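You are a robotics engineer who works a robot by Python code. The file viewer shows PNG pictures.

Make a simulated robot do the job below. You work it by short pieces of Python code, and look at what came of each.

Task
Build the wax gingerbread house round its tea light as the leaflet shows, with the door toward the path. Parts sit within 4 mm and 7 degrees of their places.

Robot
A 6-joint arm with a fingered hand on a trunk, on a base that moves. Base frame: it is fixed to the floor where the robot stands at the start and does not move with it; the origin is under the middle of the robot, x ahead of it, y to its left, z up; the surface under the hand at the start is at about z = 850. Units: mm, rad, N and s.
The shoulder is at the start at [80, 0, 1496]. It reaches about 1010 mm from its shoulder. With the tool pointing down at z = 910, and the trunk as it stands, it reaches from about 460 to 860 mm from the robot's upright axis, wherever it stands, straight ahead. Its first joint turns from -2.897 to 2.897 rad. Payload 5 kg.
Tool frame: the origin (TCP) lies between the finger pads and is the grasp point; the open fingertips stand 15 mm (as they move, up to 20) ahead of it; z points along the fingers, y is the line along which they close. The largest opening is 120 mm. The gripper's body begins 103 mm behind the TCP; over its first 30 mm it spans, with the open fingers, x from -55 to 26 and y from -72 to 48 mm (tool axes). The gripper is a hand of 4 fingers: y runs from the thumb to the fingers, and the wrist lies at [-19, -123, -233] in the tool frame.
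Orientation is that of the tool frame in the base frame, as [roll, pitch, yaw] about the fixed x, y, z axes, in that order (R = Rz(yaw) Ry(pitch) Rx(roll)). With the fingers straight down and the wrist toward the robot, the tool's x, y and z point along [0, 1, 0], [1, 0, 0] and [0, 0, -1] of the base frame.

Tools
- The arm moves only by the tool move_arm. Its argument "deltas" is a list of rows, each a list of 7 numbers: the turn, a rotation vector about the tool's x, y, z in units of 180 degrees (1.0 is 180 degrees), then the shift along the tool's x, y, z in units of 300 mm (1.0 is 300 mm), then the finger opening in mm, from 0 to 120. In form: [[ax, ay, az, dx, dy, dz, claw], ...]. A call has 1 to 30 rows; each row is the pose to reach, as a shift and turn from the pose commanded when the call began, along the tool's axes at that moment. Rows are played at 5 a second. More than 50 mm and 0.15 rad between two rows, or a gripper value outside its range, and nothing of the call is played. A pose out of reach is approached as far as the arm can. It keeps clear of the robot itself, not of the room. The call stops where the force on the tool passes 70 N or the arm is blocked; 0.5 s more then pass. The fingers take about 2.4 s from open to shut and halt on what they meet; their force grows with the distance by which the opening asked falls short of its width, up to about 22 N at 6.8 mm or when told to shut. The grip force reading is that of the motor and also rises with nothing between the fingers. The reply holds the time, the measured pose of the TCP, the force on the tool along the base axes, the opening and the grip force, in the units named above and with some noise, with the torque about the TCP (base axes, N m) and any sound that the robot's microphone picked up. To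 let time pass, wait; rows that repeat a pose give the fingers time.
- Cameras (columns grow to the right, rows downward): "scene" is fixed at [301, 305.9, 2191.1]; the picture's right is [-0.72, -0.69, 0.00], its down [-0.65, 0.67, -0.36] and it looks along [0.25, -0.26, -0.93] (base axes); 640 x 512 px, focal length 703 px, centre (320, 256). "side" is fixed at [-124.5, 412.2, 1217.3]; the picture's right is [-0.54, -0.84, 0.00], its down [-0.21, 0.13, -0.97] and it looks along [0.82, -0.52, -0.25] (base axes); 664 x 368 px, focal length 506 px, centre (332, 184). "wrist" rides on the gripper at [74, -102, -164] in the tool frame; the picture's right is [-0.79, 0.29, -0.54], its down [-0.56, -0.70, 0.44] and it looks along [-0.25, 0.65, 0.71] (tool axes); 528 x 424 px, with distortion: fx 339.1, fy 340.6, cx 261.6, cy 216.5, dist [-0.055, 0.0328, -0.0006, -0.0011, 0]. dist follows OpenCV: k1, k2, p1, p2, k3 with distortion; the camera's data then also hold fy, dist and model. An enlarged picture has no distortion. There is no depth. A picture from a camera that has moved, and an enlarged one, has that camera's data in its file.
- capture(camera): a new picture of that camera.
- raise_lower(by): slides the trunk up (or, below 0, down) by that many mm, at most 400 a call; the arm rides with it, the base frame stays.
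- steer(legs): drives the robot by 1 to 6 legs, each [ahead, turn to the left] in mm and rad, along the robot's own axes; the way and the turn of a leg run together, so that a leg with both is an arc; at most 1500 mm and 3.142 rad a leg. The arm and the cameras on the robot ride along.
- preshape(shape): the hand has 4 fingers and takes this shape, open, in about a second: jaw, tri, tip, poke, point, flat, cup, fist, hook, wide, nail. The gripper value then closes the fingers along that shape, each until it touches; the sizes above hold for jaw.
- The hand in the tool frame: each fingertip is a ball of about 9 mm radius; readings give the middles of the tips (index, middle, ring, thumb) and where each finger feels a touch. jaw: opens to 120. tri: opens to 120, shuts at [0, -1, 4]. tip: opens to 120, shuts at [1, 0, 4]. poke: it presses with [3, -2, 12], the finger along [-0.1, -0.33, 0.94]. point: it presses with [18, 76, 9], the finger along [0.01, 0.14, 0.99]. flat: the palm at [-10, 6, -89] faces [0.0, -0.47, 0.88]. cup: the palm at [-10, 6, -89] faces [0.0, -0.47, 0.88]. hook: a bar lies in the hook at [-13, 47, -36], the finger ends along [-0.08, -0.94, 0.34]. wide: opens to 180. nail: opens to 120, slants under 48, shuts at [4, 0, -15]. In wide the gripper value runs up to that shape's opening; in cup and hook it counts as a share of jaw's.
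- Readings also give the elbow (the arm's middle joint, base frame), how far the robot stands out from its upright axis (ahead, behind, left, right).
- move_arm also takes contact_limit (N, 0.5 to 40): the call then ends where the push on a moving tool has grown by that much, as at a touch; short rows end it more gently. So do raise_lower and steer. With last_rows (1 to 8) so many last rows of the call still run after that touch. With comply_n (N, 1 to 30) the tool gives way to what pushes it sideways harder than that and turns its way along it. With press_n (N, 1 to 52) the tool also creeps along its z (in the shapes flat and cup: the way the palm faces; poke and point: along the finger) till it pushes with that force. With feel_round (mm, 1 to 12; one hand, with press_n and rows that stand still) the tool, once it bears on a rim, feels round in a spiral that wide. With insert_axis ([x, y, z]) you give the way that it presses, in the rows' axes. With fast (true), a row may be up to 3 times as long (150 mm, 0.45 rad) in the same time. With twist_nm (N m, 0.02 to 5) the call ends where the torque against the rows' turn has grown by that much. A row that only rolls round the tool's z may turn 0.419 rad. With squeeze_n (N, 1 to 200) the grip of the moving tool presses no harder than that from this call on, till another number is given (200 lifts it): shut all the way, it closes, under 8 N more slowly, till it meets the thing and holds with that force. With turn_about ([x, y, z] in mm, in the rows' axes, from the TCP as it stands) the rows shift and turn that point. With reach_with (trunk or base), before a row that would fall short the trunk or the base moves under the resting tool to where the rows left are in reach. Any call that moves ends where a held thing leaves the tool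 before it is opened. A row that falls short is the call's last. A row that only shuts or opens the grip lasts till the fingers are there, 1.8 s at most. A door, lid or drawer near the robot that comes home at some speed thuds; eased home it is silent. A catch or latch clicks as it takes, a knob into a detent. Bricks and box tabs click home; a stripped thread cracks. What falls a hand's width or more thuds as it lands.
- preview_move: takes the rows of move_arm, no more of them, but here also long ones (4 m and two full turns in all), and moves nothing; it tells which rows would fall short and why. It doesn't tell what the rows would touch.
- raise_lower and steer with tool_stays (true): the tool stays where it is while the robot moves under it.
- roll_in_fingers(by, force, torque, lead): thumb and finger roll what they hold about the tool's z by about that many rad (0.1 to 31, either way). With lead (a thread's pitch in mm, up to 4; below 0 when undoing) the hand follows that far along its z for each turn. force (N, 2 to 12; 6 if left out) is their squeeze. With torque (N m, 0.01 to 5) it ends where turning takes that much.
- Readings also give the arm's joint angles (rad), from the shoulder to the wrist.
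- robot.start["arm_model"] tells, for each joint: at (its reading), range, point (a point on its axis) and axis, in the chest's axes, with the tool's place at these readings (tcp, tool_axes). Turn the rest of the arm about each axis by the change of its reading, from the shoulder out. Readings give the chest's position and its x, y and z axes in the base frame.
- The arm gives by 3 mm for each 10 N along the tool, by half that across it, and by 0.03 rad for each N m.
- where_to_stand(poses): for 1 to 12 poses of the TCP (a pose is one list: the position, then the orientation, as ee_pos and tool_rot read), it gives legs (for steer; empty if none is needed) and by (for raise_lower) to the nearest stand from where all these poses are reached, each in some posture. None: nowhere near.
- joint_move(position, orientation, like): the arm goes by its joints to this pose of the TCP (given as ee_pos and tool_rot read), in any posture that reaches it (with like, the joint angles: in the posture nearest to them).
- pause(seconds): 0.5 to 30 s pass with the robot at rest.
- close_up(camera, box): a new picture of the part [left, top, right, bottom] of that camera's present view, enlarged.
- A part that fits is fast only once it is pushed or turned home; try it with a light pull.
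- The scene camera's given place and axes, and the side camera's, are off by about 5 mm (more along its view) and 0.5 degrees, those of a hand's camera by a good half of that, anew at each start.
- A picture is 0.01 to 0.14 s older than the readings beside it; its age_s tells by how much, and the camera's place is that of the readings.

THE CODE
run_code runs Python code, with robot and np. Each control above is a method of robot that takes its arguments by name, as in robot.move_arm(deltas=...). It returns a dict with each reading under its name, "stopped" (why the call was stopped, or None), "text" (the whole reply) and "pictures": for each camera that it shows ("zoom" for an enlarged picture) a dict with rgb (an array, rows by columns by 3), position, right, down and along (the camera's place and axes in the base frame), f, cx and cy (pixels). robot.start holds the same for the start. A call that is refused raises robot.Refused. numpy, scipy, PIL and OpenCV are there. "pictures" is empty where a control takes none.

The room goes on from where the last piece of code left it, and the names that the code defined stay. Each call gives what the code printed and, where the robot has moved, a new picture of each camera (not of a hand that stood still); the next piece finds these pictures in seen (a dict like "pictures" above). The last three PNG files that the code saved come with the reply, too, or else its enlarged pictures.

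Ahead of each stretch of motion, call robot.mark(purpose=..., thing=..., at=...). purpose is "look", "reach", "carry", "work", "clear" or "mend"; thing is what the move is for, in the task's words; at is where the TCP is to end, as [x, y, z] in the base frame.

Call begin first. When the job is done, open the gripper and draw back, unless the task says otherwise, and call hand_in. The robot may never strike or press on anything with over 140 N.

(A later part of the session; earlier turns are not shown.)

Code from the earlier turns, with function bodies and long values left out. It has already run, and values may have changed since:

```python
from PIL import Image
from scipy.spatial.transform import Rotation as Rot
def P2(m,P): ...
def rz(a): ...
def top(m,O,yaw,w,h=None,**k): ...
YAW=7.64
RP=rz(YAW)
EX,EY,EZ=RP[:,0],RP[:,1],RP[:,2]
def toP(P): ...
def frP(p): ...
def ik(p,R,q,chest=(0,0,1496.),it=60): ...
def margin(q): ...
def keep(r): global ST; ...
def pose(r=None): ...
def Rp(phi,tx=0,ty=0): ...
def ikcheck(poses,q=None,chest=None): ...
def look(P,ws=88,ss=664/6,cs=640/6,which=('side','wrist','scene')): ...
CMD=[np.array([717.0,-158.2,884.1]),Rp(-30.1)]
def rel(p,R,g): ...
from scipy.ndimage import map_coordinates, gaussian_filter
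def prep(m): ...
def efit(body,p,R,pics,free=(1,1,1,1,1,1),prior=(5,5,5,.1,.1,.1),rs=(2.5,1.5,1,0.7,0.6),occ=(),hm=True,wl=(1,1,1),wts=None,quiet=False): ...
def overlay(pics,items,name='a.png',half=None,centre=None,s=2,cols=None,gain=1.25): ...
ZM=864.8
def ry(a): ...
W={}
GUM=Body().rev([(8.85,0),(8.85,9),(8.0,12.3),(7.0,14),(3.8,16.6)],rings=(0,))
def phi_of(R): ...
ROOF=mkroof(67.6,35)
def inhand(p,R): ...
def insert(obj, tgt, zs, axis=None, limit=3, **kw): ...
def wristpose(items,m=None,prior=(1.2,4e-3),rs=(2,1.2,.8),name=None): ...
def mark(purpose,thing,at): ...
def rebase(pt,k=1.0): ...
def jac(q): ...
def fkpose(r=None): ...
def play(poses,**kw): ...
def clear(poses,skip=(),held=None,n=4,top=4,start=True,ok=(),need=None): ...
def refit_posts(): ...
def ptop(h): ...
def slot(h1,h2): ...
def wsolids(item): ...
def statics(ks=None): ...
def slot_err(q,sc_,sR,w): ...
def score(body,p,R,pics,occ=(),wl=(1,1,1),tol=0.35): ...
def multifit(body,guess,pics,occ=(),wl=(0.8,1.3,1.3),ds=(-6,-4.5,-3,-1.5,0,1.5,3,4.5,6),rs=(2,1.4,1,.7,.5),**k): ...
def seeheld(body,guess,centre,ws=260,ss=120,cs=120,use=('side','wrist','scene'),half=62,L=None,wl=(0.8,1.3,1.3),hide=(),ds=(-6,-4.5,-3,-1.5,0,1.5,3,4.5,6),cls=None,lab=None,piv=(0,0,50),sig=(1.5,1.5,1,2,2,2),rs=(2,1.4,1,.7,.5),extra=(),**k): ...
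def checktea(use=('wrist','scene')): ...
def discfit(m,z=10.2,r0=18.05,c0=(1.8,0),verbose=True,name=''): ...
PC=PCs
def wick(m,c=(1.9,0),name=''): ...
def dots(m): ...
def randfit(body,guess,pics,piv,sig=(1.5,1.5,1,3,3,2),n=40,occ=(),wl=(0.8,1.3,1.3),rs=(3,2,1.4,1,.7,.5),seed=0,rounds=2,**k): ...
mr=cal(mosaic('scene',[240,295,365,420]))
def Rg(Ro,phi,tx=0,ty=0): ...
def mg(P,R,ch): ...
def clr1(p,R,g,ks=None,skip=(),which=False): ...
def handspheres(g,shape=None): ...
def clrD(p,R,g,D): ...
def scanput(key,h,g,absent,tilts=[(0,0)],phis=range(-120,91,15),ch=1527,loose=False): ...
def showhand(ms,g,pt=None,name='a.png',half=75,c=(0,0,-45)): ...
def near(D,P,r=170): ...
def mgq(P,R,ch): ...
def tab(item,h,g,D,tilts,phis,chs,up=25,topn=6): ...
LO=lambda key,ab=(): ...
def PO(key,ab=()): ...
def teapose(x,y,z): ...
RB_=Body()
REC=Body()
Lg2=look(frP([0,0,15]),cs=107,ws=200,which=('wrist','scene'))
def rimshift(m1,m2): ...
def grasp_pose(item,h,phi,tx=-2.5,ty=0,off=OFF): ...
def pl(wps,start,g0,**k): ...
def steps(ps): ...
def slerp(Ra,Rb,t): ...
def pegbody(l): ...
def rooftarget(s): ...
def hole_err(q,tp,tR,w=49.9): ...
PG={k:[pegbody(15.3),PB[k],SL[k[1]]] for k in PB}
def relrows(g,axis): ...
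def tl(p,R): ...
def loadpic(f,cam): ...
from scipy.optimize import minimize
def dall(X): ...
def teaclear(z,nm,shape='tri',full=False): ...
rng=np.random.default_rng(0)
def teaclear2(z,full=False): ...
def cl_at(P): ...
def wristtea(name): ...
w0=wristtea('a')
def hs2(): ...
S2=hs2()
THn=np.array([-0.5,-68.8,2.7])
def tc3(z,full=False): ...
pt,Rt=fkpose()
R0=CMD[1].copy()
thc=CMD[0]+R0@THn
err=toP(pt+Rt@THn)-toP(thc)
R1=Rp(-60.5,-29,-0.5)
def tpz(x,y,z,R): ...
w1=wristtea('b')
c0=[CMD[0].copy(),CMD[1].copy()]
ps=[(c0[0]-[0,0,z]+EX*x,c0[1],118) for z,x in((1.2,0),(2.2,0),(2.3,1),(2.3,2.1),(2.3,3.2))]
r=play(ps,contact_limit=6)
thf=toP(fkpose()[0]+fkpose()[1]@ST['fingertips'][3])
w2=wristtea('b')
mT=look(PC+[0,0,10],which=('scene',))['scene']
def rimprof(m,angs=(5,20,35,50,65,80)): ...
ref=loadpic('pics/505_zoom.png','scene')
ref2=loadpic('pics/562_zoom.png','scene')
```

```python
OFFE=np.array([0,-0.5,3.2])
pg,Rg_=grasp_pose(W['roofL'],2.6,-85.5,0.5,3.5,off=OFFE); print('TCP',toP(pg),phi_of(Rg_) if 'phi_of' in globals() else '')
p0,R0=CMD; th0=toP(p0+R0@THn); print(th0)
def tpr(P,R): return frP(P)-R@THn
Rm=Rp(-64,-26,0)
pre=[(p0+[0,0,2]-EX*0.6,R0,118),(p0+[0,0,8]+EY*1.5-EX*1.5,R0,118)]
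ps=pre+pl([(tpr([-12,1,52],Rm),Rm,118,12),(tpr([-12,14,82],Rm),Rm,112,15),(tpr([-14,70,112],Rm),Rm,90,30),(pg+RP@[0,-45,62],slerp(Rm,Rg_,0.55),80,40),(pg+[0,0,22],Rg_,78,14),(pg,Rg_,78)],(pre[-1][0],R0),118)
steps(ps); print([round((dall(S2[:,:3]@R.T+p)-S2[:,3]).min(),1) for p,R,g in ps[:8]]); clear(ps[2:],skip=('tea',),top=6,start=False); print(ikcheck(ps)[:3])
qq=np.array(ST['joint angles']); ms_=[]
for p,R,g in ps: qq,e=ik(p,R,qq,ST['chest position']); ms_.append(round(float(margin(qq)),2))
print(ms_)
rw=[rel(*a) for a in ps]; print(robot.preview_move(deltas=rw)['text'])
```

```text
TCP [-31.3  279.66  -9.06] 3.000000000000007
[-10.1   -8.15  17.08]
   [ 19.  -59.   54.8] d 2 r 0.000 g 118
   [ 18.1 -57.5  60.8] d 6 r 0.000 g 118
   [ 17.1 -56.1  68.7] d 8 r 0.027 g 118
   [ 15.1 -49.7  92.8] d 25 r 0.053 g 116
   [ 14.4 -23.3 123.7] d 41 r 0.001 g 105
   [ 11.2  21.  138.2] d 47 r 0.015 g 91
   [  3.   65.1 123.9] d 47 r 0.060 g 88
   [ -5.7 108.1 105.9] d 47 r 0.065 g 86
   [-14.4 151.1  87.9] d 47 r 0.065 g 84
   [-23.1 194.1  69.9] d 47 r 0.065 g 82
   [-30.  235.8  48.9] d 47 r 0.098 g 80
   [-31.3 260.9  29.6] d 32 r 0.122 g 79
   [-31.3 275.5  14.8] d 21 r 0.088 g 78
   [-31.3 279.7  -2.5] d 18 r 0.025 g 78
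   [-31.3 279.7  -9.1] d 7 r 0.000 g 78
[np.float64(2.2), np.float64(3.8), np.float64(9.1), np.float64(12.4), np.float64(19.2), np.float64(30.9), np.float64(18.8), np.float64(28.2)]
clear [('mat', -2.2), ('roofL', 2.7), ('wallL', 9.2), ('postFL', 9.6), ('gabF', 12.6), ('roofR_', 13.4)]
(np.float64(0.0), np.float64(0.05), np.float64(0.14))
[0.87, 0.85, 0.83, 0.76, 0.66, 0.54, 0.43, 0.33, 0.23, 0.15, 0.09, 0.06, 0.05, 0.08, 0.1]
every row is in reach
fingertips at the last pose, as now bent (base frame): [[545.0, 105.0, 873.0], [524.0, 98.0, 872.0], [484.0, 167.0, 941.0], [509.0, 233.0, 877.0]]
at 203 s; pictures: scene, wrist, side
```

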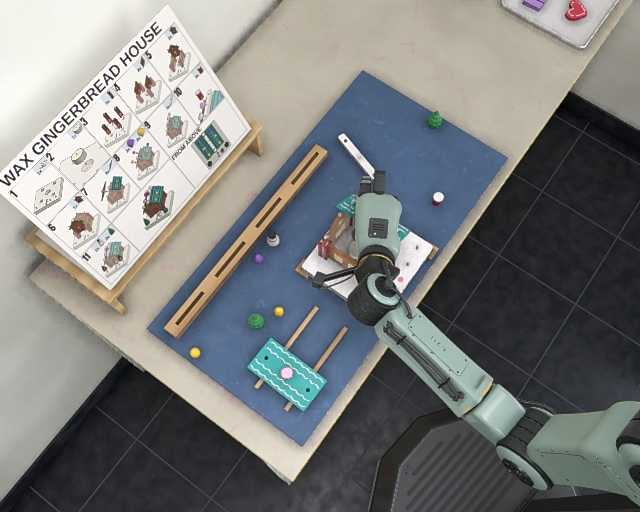

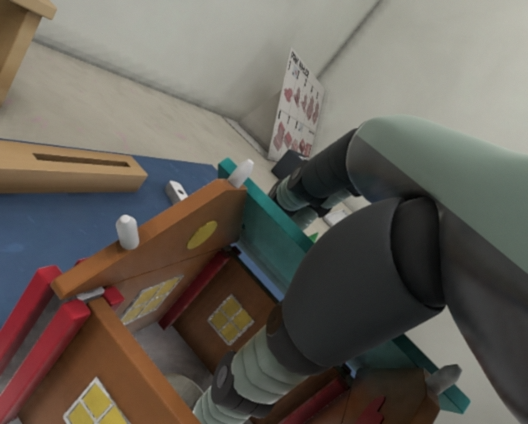

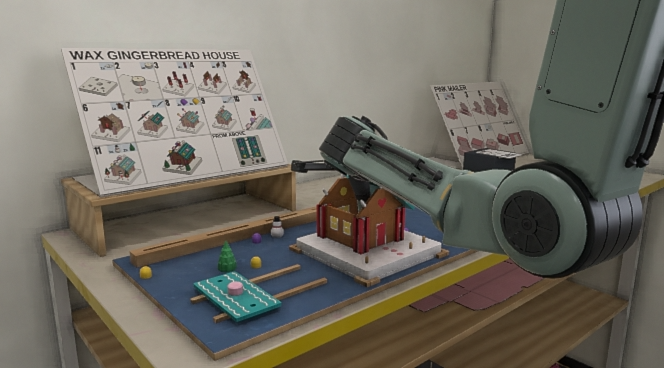

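```python
ps[-1]=(ps[-1][0]+[0,0,0.6],ps[-1][1],78)
mark('reach','roof panel',pg)
T0=ST['time_s']+0.4
r=play(ps)
mT=look(PC+[0,0,10],which=('scene',))['scene']; wick(mT,(1.4,0)); print(rimprof(mT)); print('elapsed',ST['time_s']-T0)
Lp=look(W['roofL'][1]+[0,0,8],ws=380,ss=110,cs=107)
pf,Rf=fkpose(); print('panel in tool by fk',(W['roofL'][1]+[0,0,3]-pf)@Rf,'TCP over mat',pf[2]-ZM)
overlay([Lp[c] for c in('side','wrist','scene')],[W['roofL']],half=65,centre=W['roofL'][1]+[0,0,8],gain=1.5)
```

```text
rows 15 ik [0.0, 0.05, 0.14]
t 206.1 pos [522.1 164.7 879.6] P [-31.63 277.97  -7.16] phi -86.61 zdir [0.059, 0.016, -0.998] F [0.6, 0.5, -0.7] open 79.9 gf 0.1 stopped None
   tips [10.9, 47.5, 5.8] [-10.8, 48.0, 5.5] [0.6, -48.6, 3.8] chest [0.5, 0.2, 1479.7] ["joints allow a turn about the tool's z of: [0.175, -3.84]"]
   err vs cmd [-0.1  -1.72  1.3 ] [3.58 1.8  6.34]
   fk err [-1.58 -1.97  0.92] [1.79 4.92 4.42]
 wick x 1.49 y -0.17
[18.25 18.25 18.25 18.2  18.3  18.4 ]
elapsed 2.8999999999999773
panel in tool by fk [ 1.64 -2.36  4.44] TCP over mat 14.422808240059567
at 206 s; pictures: scene, wrist, side, a.png
```

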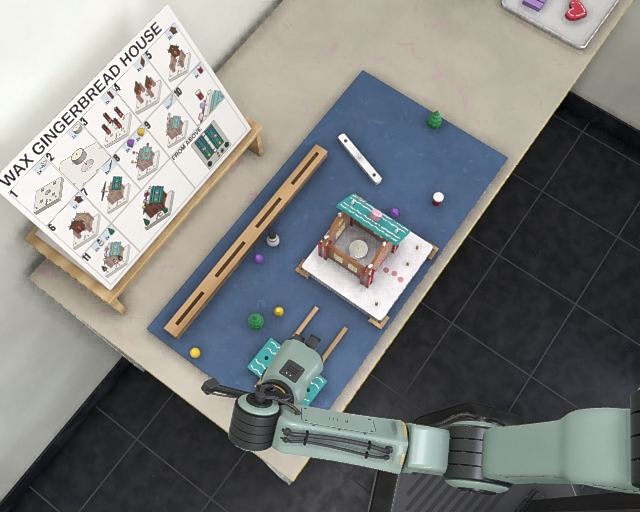

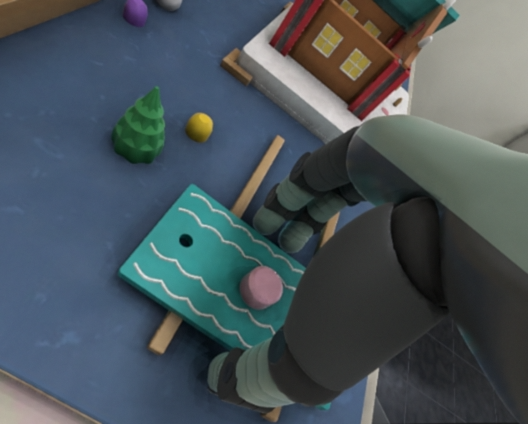

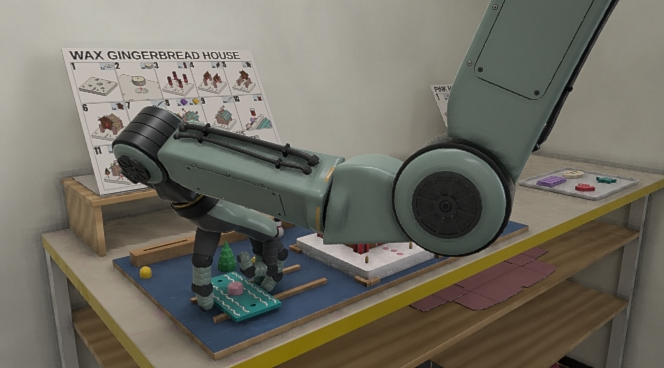

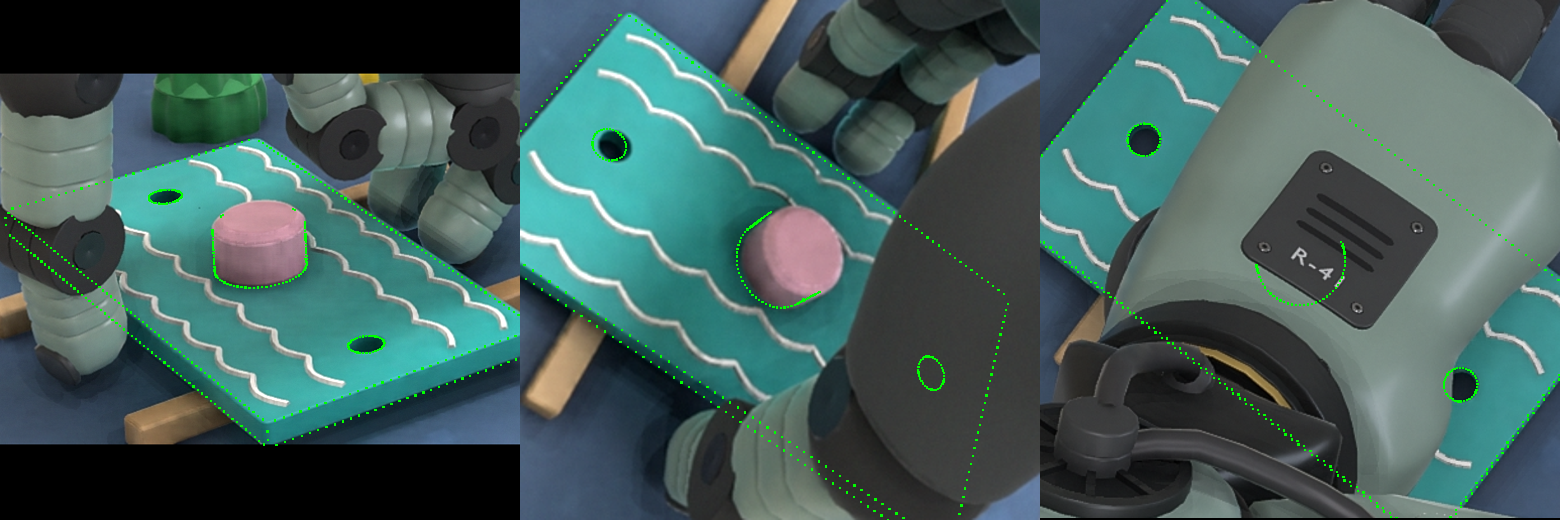

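```python
p1=CMD[0]+EY*1.6+EX*0.3-[0,0,2.0]; R1=CMD[1]
r=play([(p1,R1,0)]*4,squeeze_n=11)
pf,Rf=fkpose(); print('TCP over mat',pf[2]-ZM,[np.round(toP(pf+Rf@t),1) for t in r.get('touch') or [] if t])
Lp=look(W['roofL'][1]+[0,0,8],ws=380,ss=110,cs=107)
overlay([Lp[c] for c in('side','wrist')],[W['roofL']],half=65,centre=W['roofL'][1]+[0,0,8],gain=1.5)
```

```text
rows 4 ik [0.0, 0.1, 0.02]
t 207.4 pos [521.4 167.3 877.7] P [-31.97 280.64  -9.06] phi -86.62 zdir [0.058, 0.011, -0.998] F [1.7, -0.9, 2.5] open 70.1 gf 11.2 stopped None
   tips [10.9, 44.7, 5.5] [-10.9, 43.1, 5.1] [-0.3, -44.1, 3.4] chest [0.2, 0.2, 1479.7] ['mean force: [0.37, -1.51, 2.85]', 'touch: [[12.2, 37.1, 5.4], [-13.9, 39.1, 11.3], -, [-0.1, -36.3, 4.4]]', "joints allow a turn about the tool's z of: [0.175, -3.84]"]
   err vs cmd [-0.88 -0.75  1.4 ] [-1.51  1.83  6.04]
   fk err [-0.59 -0.05  2.93] [-0.39  2.18  8.24]
TCP over mat 14.43273145283456 [array([-16.9, 245. , -12.5]), array([-42.4, 241.5, -20. ]), array([-33.7, 317.5, -11.6])]
at 207 s; pictures: scene, wrist, side, a.png
```

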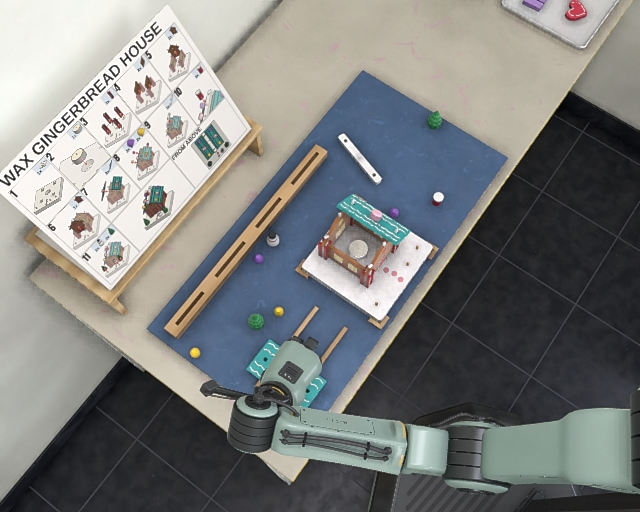

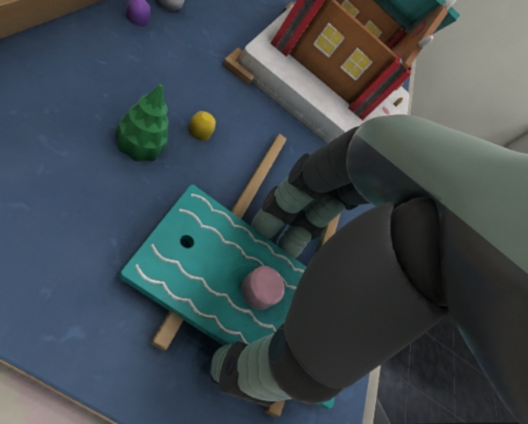

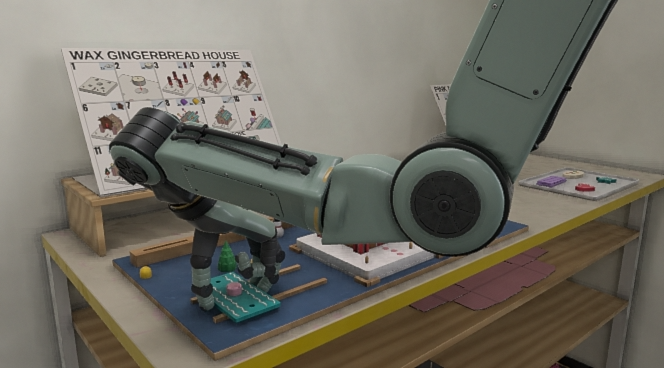

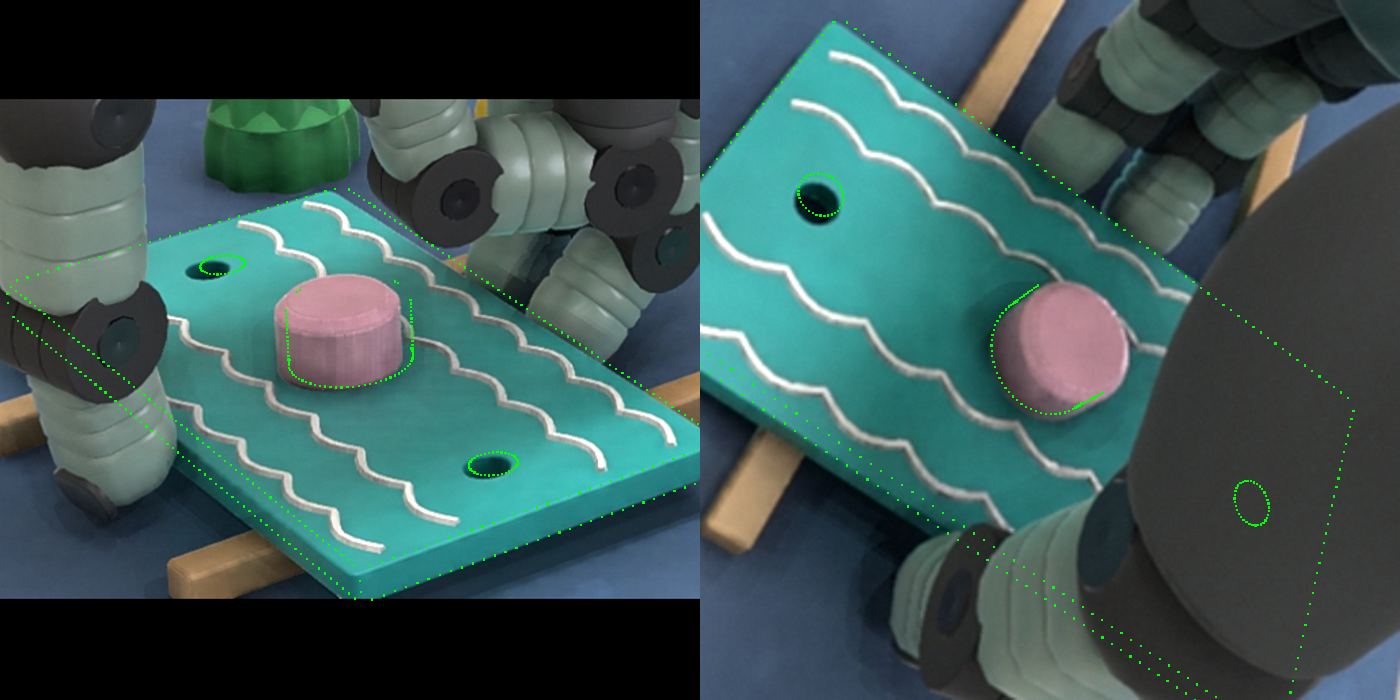

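```python
pics=[Lp['side'],Lp['scene']]
q=randfit(ROOF,(W['roofL'][1]+EY*1.5,W['roofL'][2]@rz(1)),pics,(0,0,3),sig=(1,1,0,0,0,1),n=10,rs=(3,2,1.5,1,.6),wl=(.8,1.3,1.3),free=(1,1,0,0,0,1))
it=W.pop('roofL'); p1,R1=CMD
H=inhand(*q); H=(H[0]+np.array([0,0,2.0]),H[1]); print(H[0])
tp,tR=rooftarget('L'); n=tR[:,2]
pre=[(p1+[0,0,3.5],R1,0),(p1+[0,0,10]-EY*3,R1,0)]
wps=[(*tl(frP([-28,240,22]),slerp(q[1],tR,0.15)),0,40),(*tl(tp+n*55+RP@[0,25,-5],slerp(q[1],tR,0.95)),0,40),(*tl(tp+n*21,tR),0)]
ps=pre+pl(wps,(pre[-1][0],R1),0,acc=15)
steps(ps); clear(ps,held=(ROOF,*H,70),top=8,start=False)
qq=np.array(ST['joint angles']); ms_=[]
for p,R,g in ps: qq,e=ik(p,R,qq,ST['chest position']); ms_.append(round(float(margin(qq)),2))
print(ms_); clear([(*tl(tp+n*s,tR),80) for s in(20,10,0)],start=False)
```

```text
score [151. 116.] P [-31.47 282.63 -14.85]
  score [151. 116.] P [-31.47 282.63 -14.85]
  score [151. 116.] P [-31.47 282.63 -14.85]
  score [151. 116.] P [-31.47 282.63 -14.85]
[-0.67 -1.35  6.37]
   [-31.  281.3  -7. ] d 4 r 0.000 g 0
   [-31.  278.3  -0.5] d 7 r 0.000 g 0
   [-30.5 272.3   3.9] d 7 r 0.016 g 0
   [-28.8 255.5  16.4] d 21 r 0.048 g 0
   [-24.9 227.5  36.4] d 35 r 0.093 g 0
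   [-18.5 193.5  60. ] d 42 r 0.133 g 0
   [-11.8 160.2  82.9] d 41 r 0.135 g 0
   [ -5.5 128.5 104.4] d 39 r 0.127 g 0
   [ -1.4  97.1 113.7] d 33 r 0.092 g 0
   [ -0.1  73.3 110. ] d 24 r 0.038 g 0
   [ -0.   59.6 104.3] d 15 r 0.012 g 0
   [ -0.   54.8 102.1] d 5 r 0.004 g 0
clear [('mat', 1.6), ('held-gabF', 4.1), ('held-gabB', 4.6), ('held-mat', 10.2), ('held-postBL', 17.5), ('held-postFL', 18.1), ('held-wallL', 22.5), ('gabB', 23.5)]
[0.09, 0.08, 0.07, 0.05, 0.04, 0.04, 0.06, 0.1, 0.15, 0.2, 0.23, 0.24]
clear [('roofR_', 5.2), ('wallL', 20.9), ('gabB', 21.9), ('gabF', 22.9)]
at 207 s; pictures: none, as the robot has not moved
```

```python
mark('carry','roof panel',tl(tp,tR)[0])
r=play(ps)
if not r['stopped']:
    guess=(CMD[0]+CMD[1]@H[0],CMD[1]@H[1])
    L=look(guess[0],ss=130,cs=110,ws=380); pics=[L['side'],L['scene']]
    q2=randfit(ROOF,guess,pics,(0,0,3),sig=(1.2,1.2,1.2,1.5,1.5,2),n=25,rs=(3,2,1.5,1,.7,.5),wl=(.8,1.3,1.3))
    hole_err(q2,tp,tR); print('elapsed',ST['time_s']-T0)
    overlay(pics+[L['wrist']],[(ROOF,*q2),PG['BL'],PG['FL']],half=80,centre=q2[0],gain=1.5)
```

```text
rows 12 ik [0.0, 0.04, 0.14]
t 210.2 pos [585.2 -53.  989.3] P [  1.26  53.71 102.54] phi -85.12 zdir [0.059, -0.632, -0.773] F [-1.0, -0.8, -0.7] open 66.6 gf 11.1 stopped None
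   tips [11.0, 42.9, 5.5] [-10.4, 40.4, 5.2] [-0.3, -44.1, 3.4] chest [0.4, 0.3, 1479.7] ['touch: [[10.3, 36.0, 4.8], [-10.0, 35.4, 5.1], -, [-0.1, -37.1, 4.1]]', "joints allow a turn about the tool's z of: [0.349, -2.967]"]
   err vs cmd [ 1.43 -0.92  0.42] [-0.5   3.3   0.62]
   fk err [ 0.72 -0.87  1.03] [1.67 3.54 1.2 ]
  score [  0. 194.] P [ -0.61  53.29 105.46]
  score [  0. 194.] P [ -0.63  53.31 105.52]
  score [  0. 194.] P [ -0.64  53.33 105.58]
  score [  0. 194.] P [ -0.64  53.33 105.58]
holes (x, slope, normal): front [-0.21 -5.46 29.46] back [-0.23 -3.94 28.47] rot [2.82 0.59 0.86]
elapsed 6.999999999999972
at 210 s; pictures: scene, wrist, side, a.png
```

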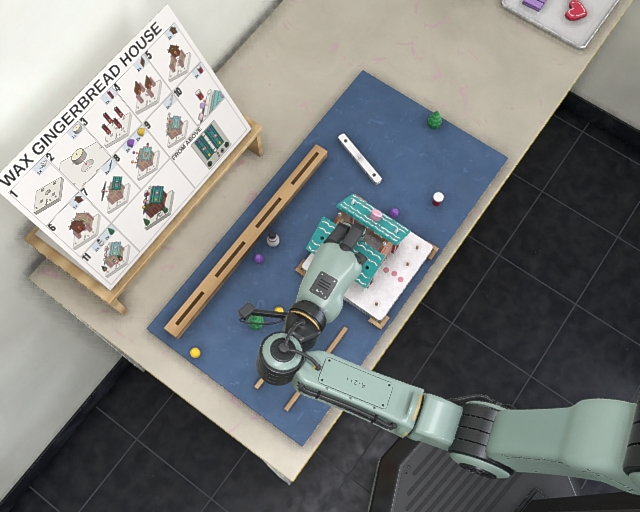

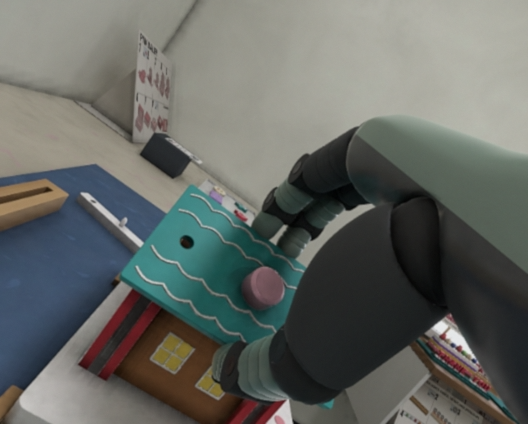

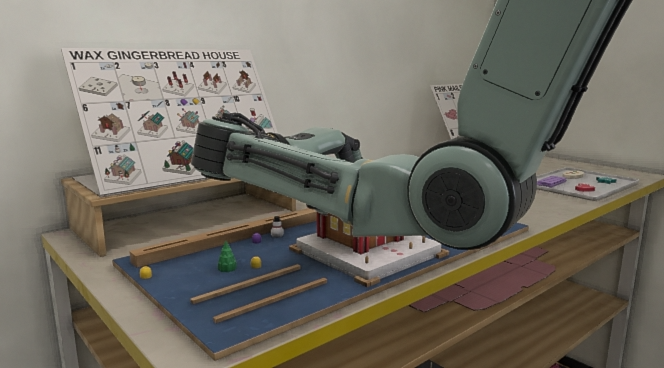

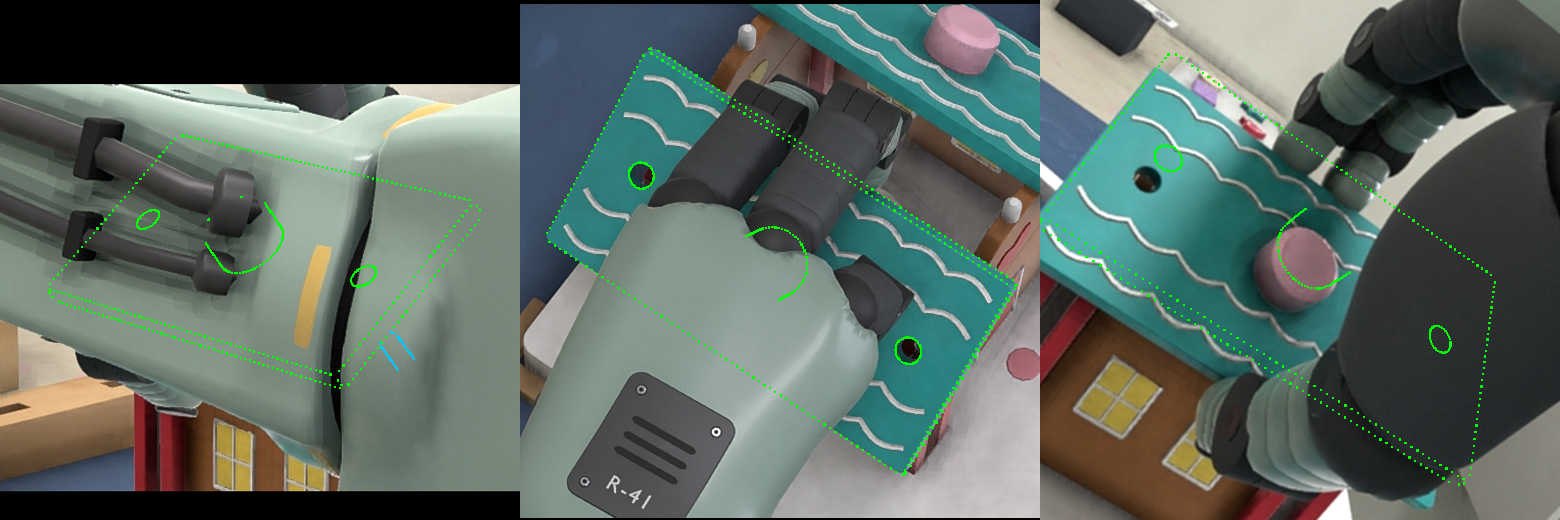

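```python
Lw=look(guess[0]-[0,0,25],ws=440,which=('wrist',))['wrist']
W['_held']=[ROOF,*guess]
try: pt,Rt,_=wristpose(statics(),m=Lw,prior=(1.5,3e-3),rs=(3.5,2.5,1.5,.9,.6),name='b.png')
finally: W.pop('_held')
pics=[L['scene'],Lw]
q2=randfit(ROOF,guess,pics,(0,0,3),sig=(1.2,1.2,1.2,1.5,1.5,2),n=20,rs=(3,2,1.5,1,.7,.5),wl=(.8,1.3,1.3))
hole_err(q2,tp,tR)
overlay(pics,[(ROOF,*q2),PG['BL'],PG['FL']],half=80,centre=q2[0],gain=1.5)
```

```text
wrist fit 529 / 733 tool P [ -0.55  53.82 102.82] vs CMD [-0.51 -1.    0.7 ] rot [-4.32 11.66  2.37] vs read [-1.8   0.11  0.28] vs given [ 0.35 -1.38  1.02]
  score [141. 131.] P [ 1.8  48.04 93.84]
  score [141. 131.] P [ 1.8  48.04 93.84]
  score [141. 131.] P [ 1.8  48.05 93.85]
  score [140. 131.] P [ 1.8  48.07 93.89]
holes (x, slope, normal): front [ 2.3  -1.52 13.49] back [ 2.09 -1.   19.89] rot [-3.61 -3.68  0.19]
at 210 s; pictures: b.png, a.png
```

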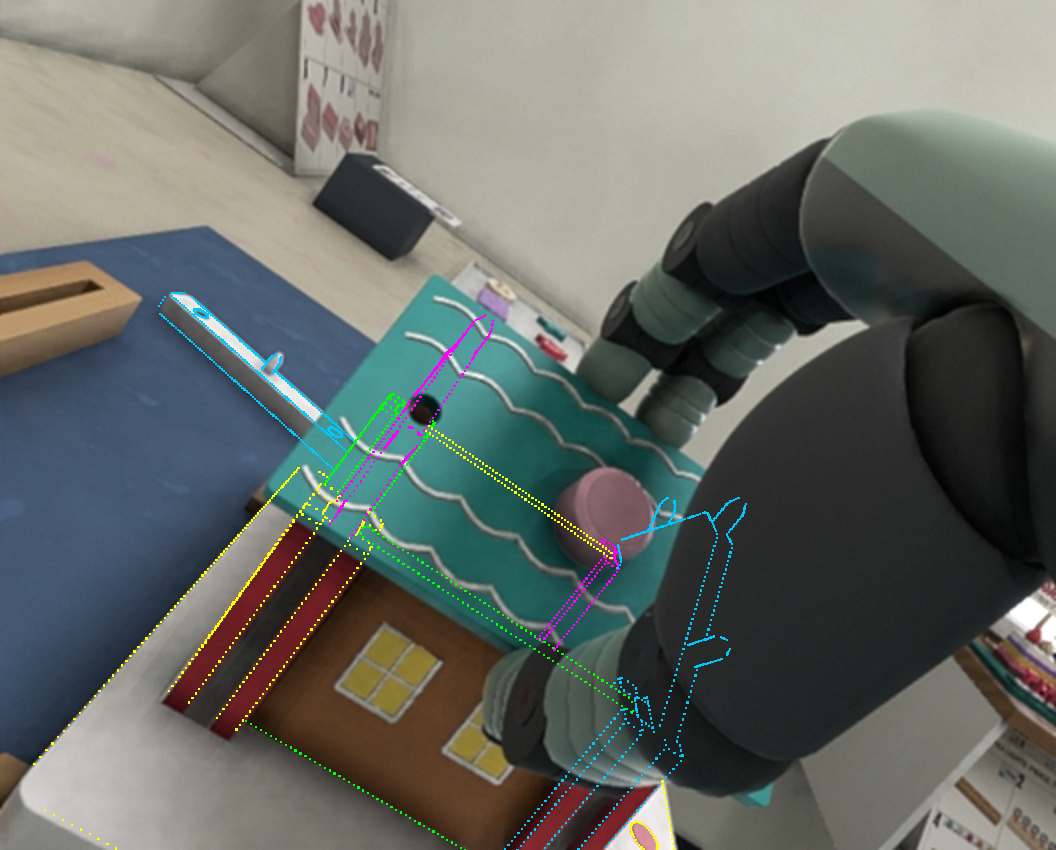

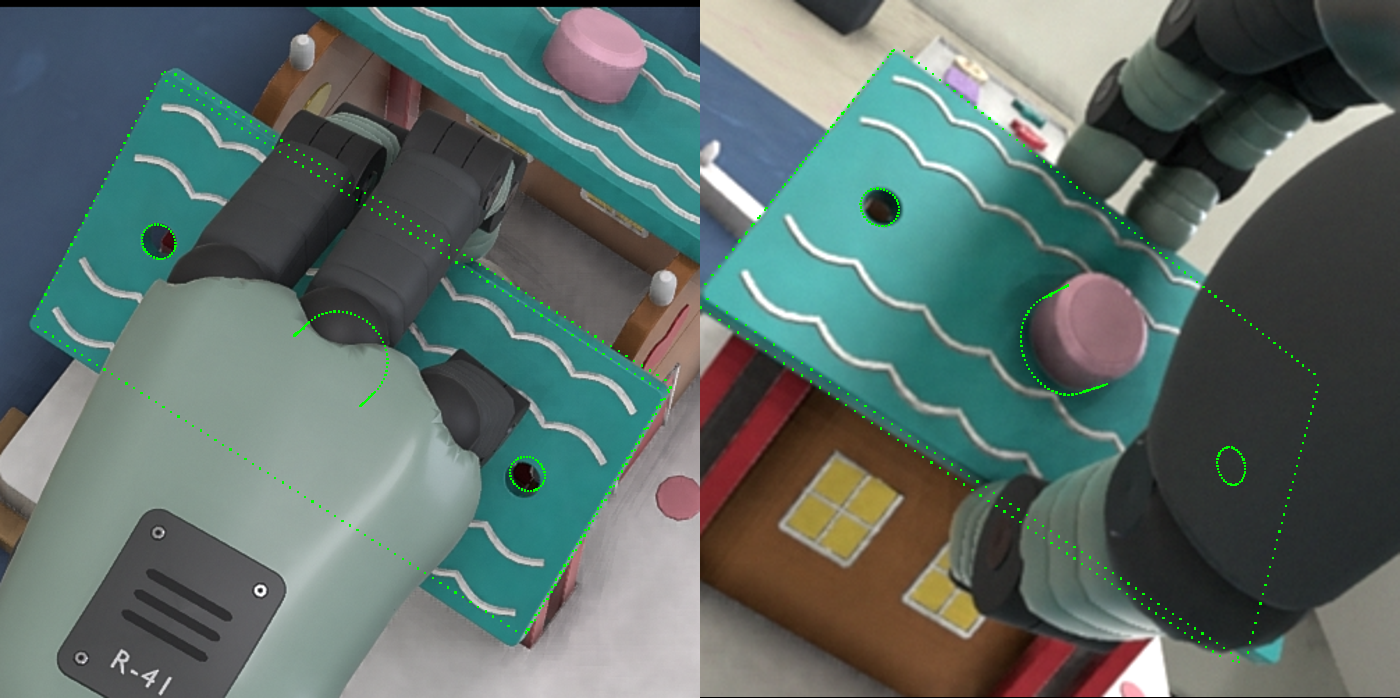

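```python
# icing centre lines from the first top view
tv=np.asarray(top(mr,frP([-34.84,286.33,-14.84+6.6]),YAW,90,150,s=6,grid=0)).astype(float)
wh=tv.min(2); ICE=[]
for i in range(75,830,6):
    for y0,y1 in((70,115),(155,200),(340,385),(425,470)):
        w=np.clip(wh[i,y0:y1]-150,0,None)
        if w.sum()>60 and not(360<i<530 and 150<y0<400): ICE.append([75-(i+.5)/6,45-((np.arange(y0,y1)+.5)*w).sum()/w.sum()/6,6.6])
ICE=np.array(ICE); print(len(ICE),ICE[:,1].mean(),ICE[:,0].mean())
def whmap(m,sg):
    k=m['f']/np.linalg.norm(PC-m['C']); a=m['rgb'].astype(np.float32); rr_=a[...,0]/(a[...,1]+8); w=np.clip((rr_-0.5)/0.4,0,1)*(a[...,1]>60)
    teal=gaussian_filter((rr_<0.55).astype(np.float32),2.5*k)>0.45
    return gaussian_filter(w*teal,sg*k)
def icefit(g,pics,prior=(3,3,3,3,3,3)):
    p0,R0=g; z=np.zeros(6)
    def ap(z): return p0+R0@z[:3],R0@Rot.from_rotvec(np.radians(z[3:])).as_matrix()
    for sg in(1.5,.8,.45):
        Ms=[whmap(m,sg) for m in pics]
        def f(z):
            p,R=ap(z); X=ICE@R.T+p; s=0
            for m,M in zip(pics,Ms): u=P2(m,X)-0.5; s+=map_coordinates(M,[u[:,1],u[:,0]],order=1).sum()
            return -s+0.5*np.sum((z/np.array(prior))**2)
        s=minimize(f,z,method='Powell',options=dict(xtol=.02,ftol=1e-4)); z=s.x
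    return ap(z),s.fun
rs_=[icefit((guess[0]+guess[1]@rng.normal(size=3)*s,guess[1]),[L['scene'],L['wrist']]) for s in(0,1,1,1.5)]
L['wrist']['C'],L['wrist']['R']=Lw['C'].copy(),Lw['R'].copy()
rs_=[icefit((guess[0]+guess[1]@rng.normal(size=3)*s,guess[1]),[L['scene'],L['wrist']]) for s in(0,1,1,1.5)]
for a,b in rs_: print(round(b,1),end=' '); hole_err(a,tp,tR)
q2=min(rs_,key=lambda a:a[1])[0]
q3=efit(ROOF,*q2,pics,rs=(.8,.6,.5),wl=(.8,1.3,1.3)); hole_err(q3,tp,tR); print(score(ROOF,*q3,pics,(),(.8,1.3,1.3)))
overlay(pics,[(ROOF,*q2),PG['BL'],PG['FL']],half=80,centre=q2[0],gain=1.5)
```

```text
448 -0.03281505296410651 -0.20833333333333467
-316.9 holes (x, slope, normal): front [ 1.35 -1.56 18.79] back [ 1.33 -1.13 20.62] rot [-0.19 -1.05  0.25]
-317.1 holes (x, slope, normal): front [ 1.35 -1.57 18.8 ] back [ 1.34 -1.13 20.61] rot [-0.2  -1.04  0.25]
-316.5 holes (x, slope, normal): front [ 1.34 -1.57 18.82] back [ 1.32 -1.12 20.63] rot [-0.18 -1.04  0.25]
-316.8 holes (x, slope, normal): front [ 1.35 -1.56 18.79] back [ 1.33 -1.13 20.62] rot [-0.19 -1.05  0.24]
fit P [ 1.72 48.49 94.27] rot deg (plate axes) [-42.76  -3.1    1.31] ['scene 150/293', 'wrist 128/208']
holes (x, slope, normal): front [ 2.19 -1.34 14.5 ] back [ 2.03 -1.03 20.11] rot [-2.77 -3.22  0.1 ]
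[136.88 127.86]
at 210 s; pictures: a.png
```

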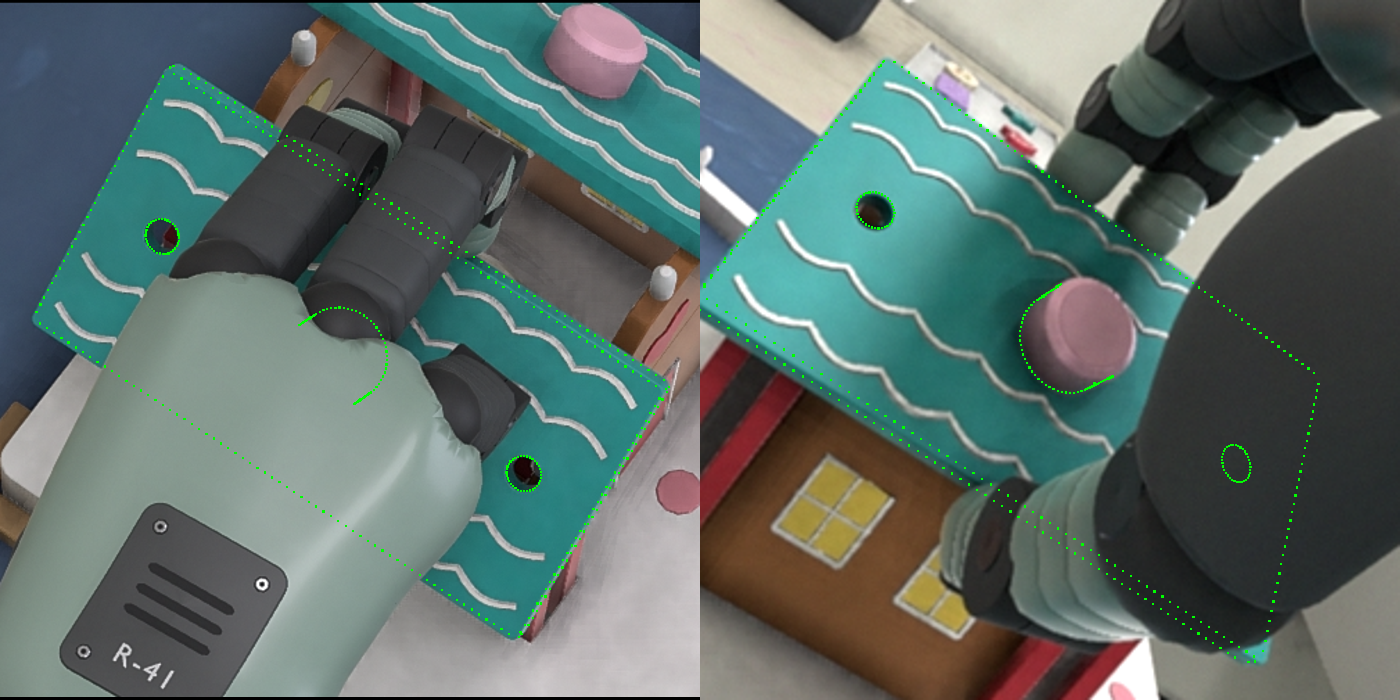

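```python
r=insert(q2,(tp,tR),[18,16,12.5,8,3.8,1.2,0],axis=tR[:,2],limit=4)
L=look(tp,cs=110,ws=440,which=('scene','wrist'))
W['_held']=[ROOF,tp,tR]
try: pt,Rt,_=wristpose(statics(),m=L['wrist'],prior=(1.5,3e-3),rs=(3.5,2.5,1.5,.9,.6))
finally: W.pop('_held')
pics=[L['scene'],L['wrist']]
q,_=icefit((tp,tR),pics); hole_err(q,tp,tR); print('elapsed',ST['time_s']-T0)
overlay(pics,[(ROOF,*q),PG['BL'],PG['FL']],half=80,centre=q[0],gain=1.5)
```

```text
rows 7 ik [0.0, 0.23, 0.02]
t 211.9 pos [584.3 -64.7 971.8] P [-1.23 42.24 85.04] phi -85.50 zdir [0.043, -0.63, -0.775] F [0.1, -0.5, -0.8] open 66.6 gf 11.1 stopped None
   tips [11.0, 42.9, 5.5] [-10.4, 40.4, 5.2] [-0.3, -44.1, 3.4] chest [0.5, 0.2, 1479.7] ['touch: [[11.2, 36.9, 4.8], [-10.1, 35.0, 5.3], -, [-0.5, -36.9, 3.8]]', "joints allow a turn about the tool's z of: [0.524, -2.967]"]
   err vs cmd [ 0.12 -0.93 -1.14] [-0.48  1.49  1.67]
   fk err [-0.68  0.38 -0.07] [0.72 1.72 0.13]
wrist fit 534 / 736 tool P [-3.23 42.65 85.64] vs CMD [-2.01 -0.52 -0.54] rot [-8.   13.71 -0.84] vs read [-2.    0.41  0.6 ] vs given [ 0.4  -1.13  0.66]
holes (x, slope, normal): front [-1.52  1.15 -0.64] back [-1.52  1.13 -0.81] rot [-0.21  0.1  -0.02]
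elapsed 8.699999999999989
at 212 s; pictures: scene, wrist, side, a.png
```

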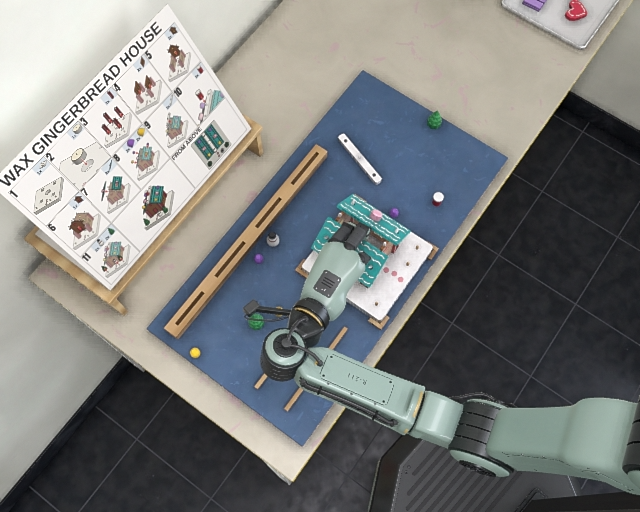

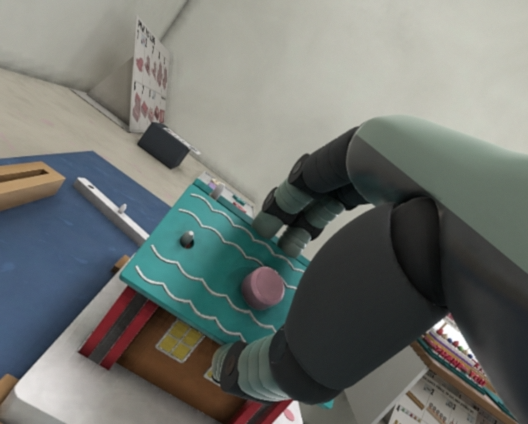

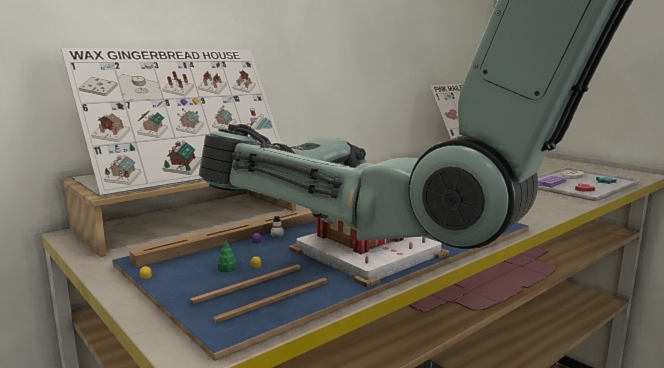

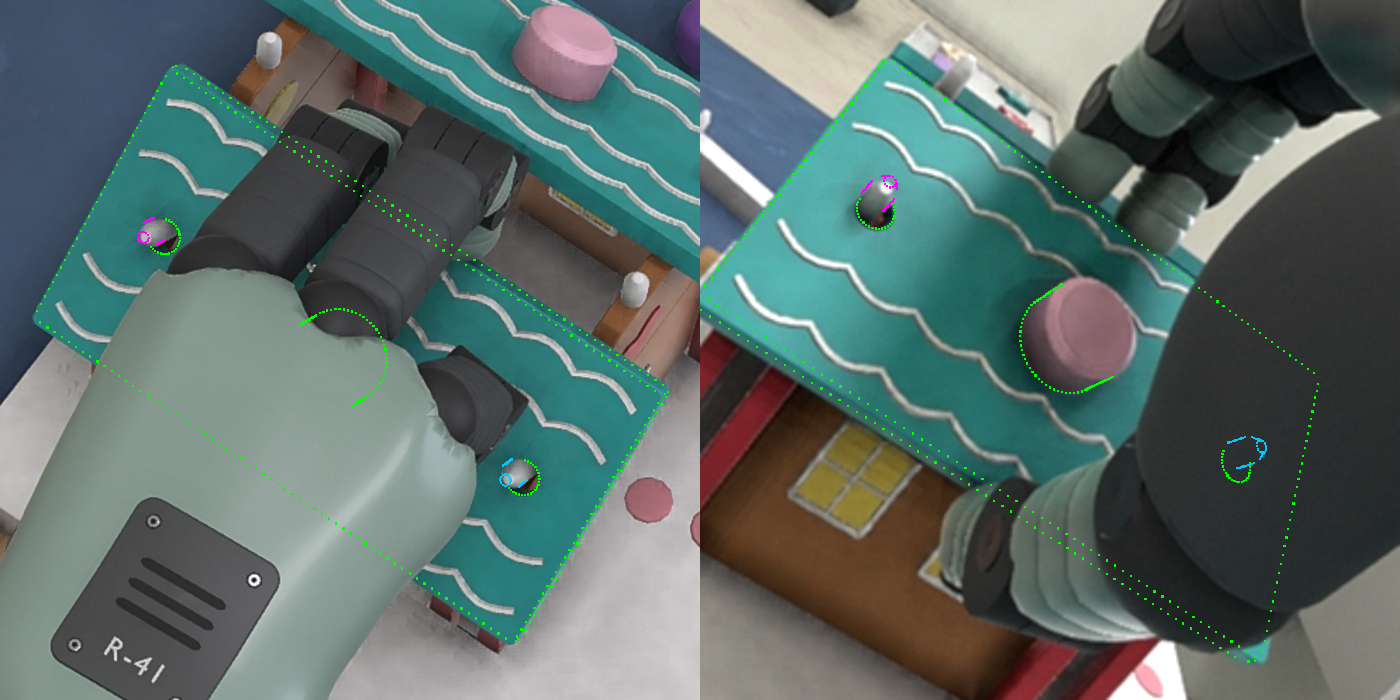

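```python
W['roofL_']=[ROOF,tp+tR@[-1.0,1.0,0.5],tR]
def setg(ps,sched):
    out=[]; g=None
    for i,(p,R,_) in enumerate(ps):
        g=sched.get(i,g); out.append((p,R,g))
    return out
def lagg(ps,rate=4.5):
    g=ST['opening']; out=[]
    for p,R,a in ps: g=g+np.clip(a-g,-rate*1.3,rate); out.append((p,R,g))
    return out
def margins(ps):
    qq=np.array(ST['joint angles']); ms_=[]
    for p,R,g in ps: qq,e=ik(p,R,qq,ST['chest position']); ms_.append(round(float(margin(qq)),2) if e<1 else -1)
    return ms_
def lowgrasp(key,phi,h=12.0,tx=2,ty=0,oy=1.0):
    R=Rp(phi,tx,ty); P=W[key][1].copy(); P[2]=ZM+h; return P-R[:,1]*oy-R[:,2]*[1,1,0]*3.5,R
pg,Rg_=lowgrasp('yM',-35)
n=tR[:,2]; p0,R0=CMD
pre=[(p0-n*1.8+EX*0.8,R0,80),(p0-n*1.2+EX*0.8,R0,80),(p0+n*4+EX*0.8,R0,80)]
ps=pre+pl([(p0+n*38,R0,80,18),(frP([30,145,85]),slerp(R0,Rg_,0.6),80,40),(pg+[0,0,36],Rg_,80,22),(pg,Rg_,80)],(pre[-1][0],R0),80)
ps=setg(ps,{0:80,5:20})
steps(ps); clear(lagg(ps)[2:],skip=('mat',),top=6,start=False); print(margins(ps))
```

```text
[-0.4 42.  84.8] d 2 r 0.000 g 80
   [-0.4 42.4 85.3] d 1 r 0.000 g 80
   [-0.4 45.7 89.2] d 5 r 0.000 g 80
   [-0.6 51.1 95.6] d 8 r 0.000 g 80
   [  0.2  67.6 110. ] d 22 r 0.029 g 80
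   [  5.3  83.9 108.9] d 17 r 0.113 g 20
   [ 11.5  99.2 102.9] d 18 r 0.133 g 20
   [ 17.7 114.5  96.9] d 18 r 0.133 g 20
   [ 24.1 129.6  89.3] d 18 r 0.133 g 20
   [ 30.7 144.3  79.3] d 19 r 0.133 g 20
   [ 37.7 158.6  66.4] d 21 r 0.133 g 20
   [ 45.2 172.4  50.1] d 23 r 0.133 g 20
   [ 51.4 183.7  34.4] d 20 r 0.111 g 20
   [ 55.3 190.7  12.3] d 23 r 0.068 g 20
   [ 55.6 191.2  -4. ] d 16 r 0.005 g 20
   [ 55.6 191.2  -9.9] d 6 r 0.000 g 20
clear [('yM', 2.8), ('roofL_', 5.0), ('roofR_', 12.7), ('treeL', 20.0), ('gabB', 21.3), ('gabF', 26.3)]
[0.27, 0.26, 0.25, 0.24, 0.22, 0.25, 0.3, 0.34, 0.39, 0.43, 0.47, 0.52, 0.57, 0.63, 0.67, 0.69]
at 212 s; pictures: none, as the robot has not moved
```

```python
pg,Rg_=lowgrasp('yM',-48)
ps=pre+pl([(p0+n*36,slerp(R0,Rg_,0.12),80,18),(frP([30,145,85]),slerp(R0,Rg_,0.55),80,40),(pg+[0,-3,32],slerp(R0,Rg_,0.95),80,20),(pg,Rg_,80)],(pre[-1][0],R0),80,w=0.147)
ps=setg(ps,{0:80,5:20})
clear(lagg(ps)[2:],skip=('mat',),top=6,start=False,need=1.5); print(len(ps))
mark('clear','roof panel',ps[4][0]); mark('reach','yellow gumdrop',pg)
r=play(ps,squeeze_n=200)
def seepick(key,body,half=32,hc=8):
    global Lp
    pf,Rf=fkpose(); print('elapsed %.1f'%(ST['time_s']-T0),'TCP over mat fk %.1f read %.1f'%(pf[2]-ZM,pose()[0][2]-ZM),'part in tool by fk',(W[key][1]+[0,0,9.5]-pf)@Rf,'touch',[None if not t else np.round(t).tolist() for t in ST.get('touch') or []])
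    Lp=look(W[key][1]+[0,0,hc],ws=130); overlay([Lp[c] for c in('side','wrist','scene')],[(body,*W[key][1:])],half=half,centre=W[key][1]+[0,0,hc],gain=1.5)
seepick('yM',GUM)
```

```text
clear [('roofL_', 4.4), ('yM', 5.7), ('roofR_', 12.1), ('gabB', 19.1), ('treeL', 21.1), ('postFL', 26.5)]
14
rows 14 ik [0.0, 0.25, 0.13]
t 215.1 pos [619.6  91.1 876.7] P [ 54.95 191.78 -10.06] phi -48.02 zdir [-0.021, 0.029, -0.999] F [0.3, 0.4, 1.4] open 20.7 gf 0.0 stopped None
   tips [11.7, 18.1, 4.4] [-10.3, 18.6, 4.1] [-0.8, -19.8, 2.1] chest [-0.1, 0.1, 1479.7] ['touch: [[8.5, 19.2, 14.9], [-17.2, 16.8, 15.2], -, -]', "joints allow a turn about the tool's z of: [1.745, -2.967]"]
   err vs cmd [-0.83  0.29 -0.13] [ 3.5  -2.06 -0.57]
   fk err [-0.58  0.22  0.68] [ 2.2  -1.26 -1.47]
elapsed 11.9 TCP over mat fk 12.7 read 11.9 part in tool by fk [0.27 1.54 3.16] touch [[8.0, 19.0, 15.0], [-17.0, 17.0, 15.0], None, None]
at 215 s; pictures: scene, wrist, side, a.png
```

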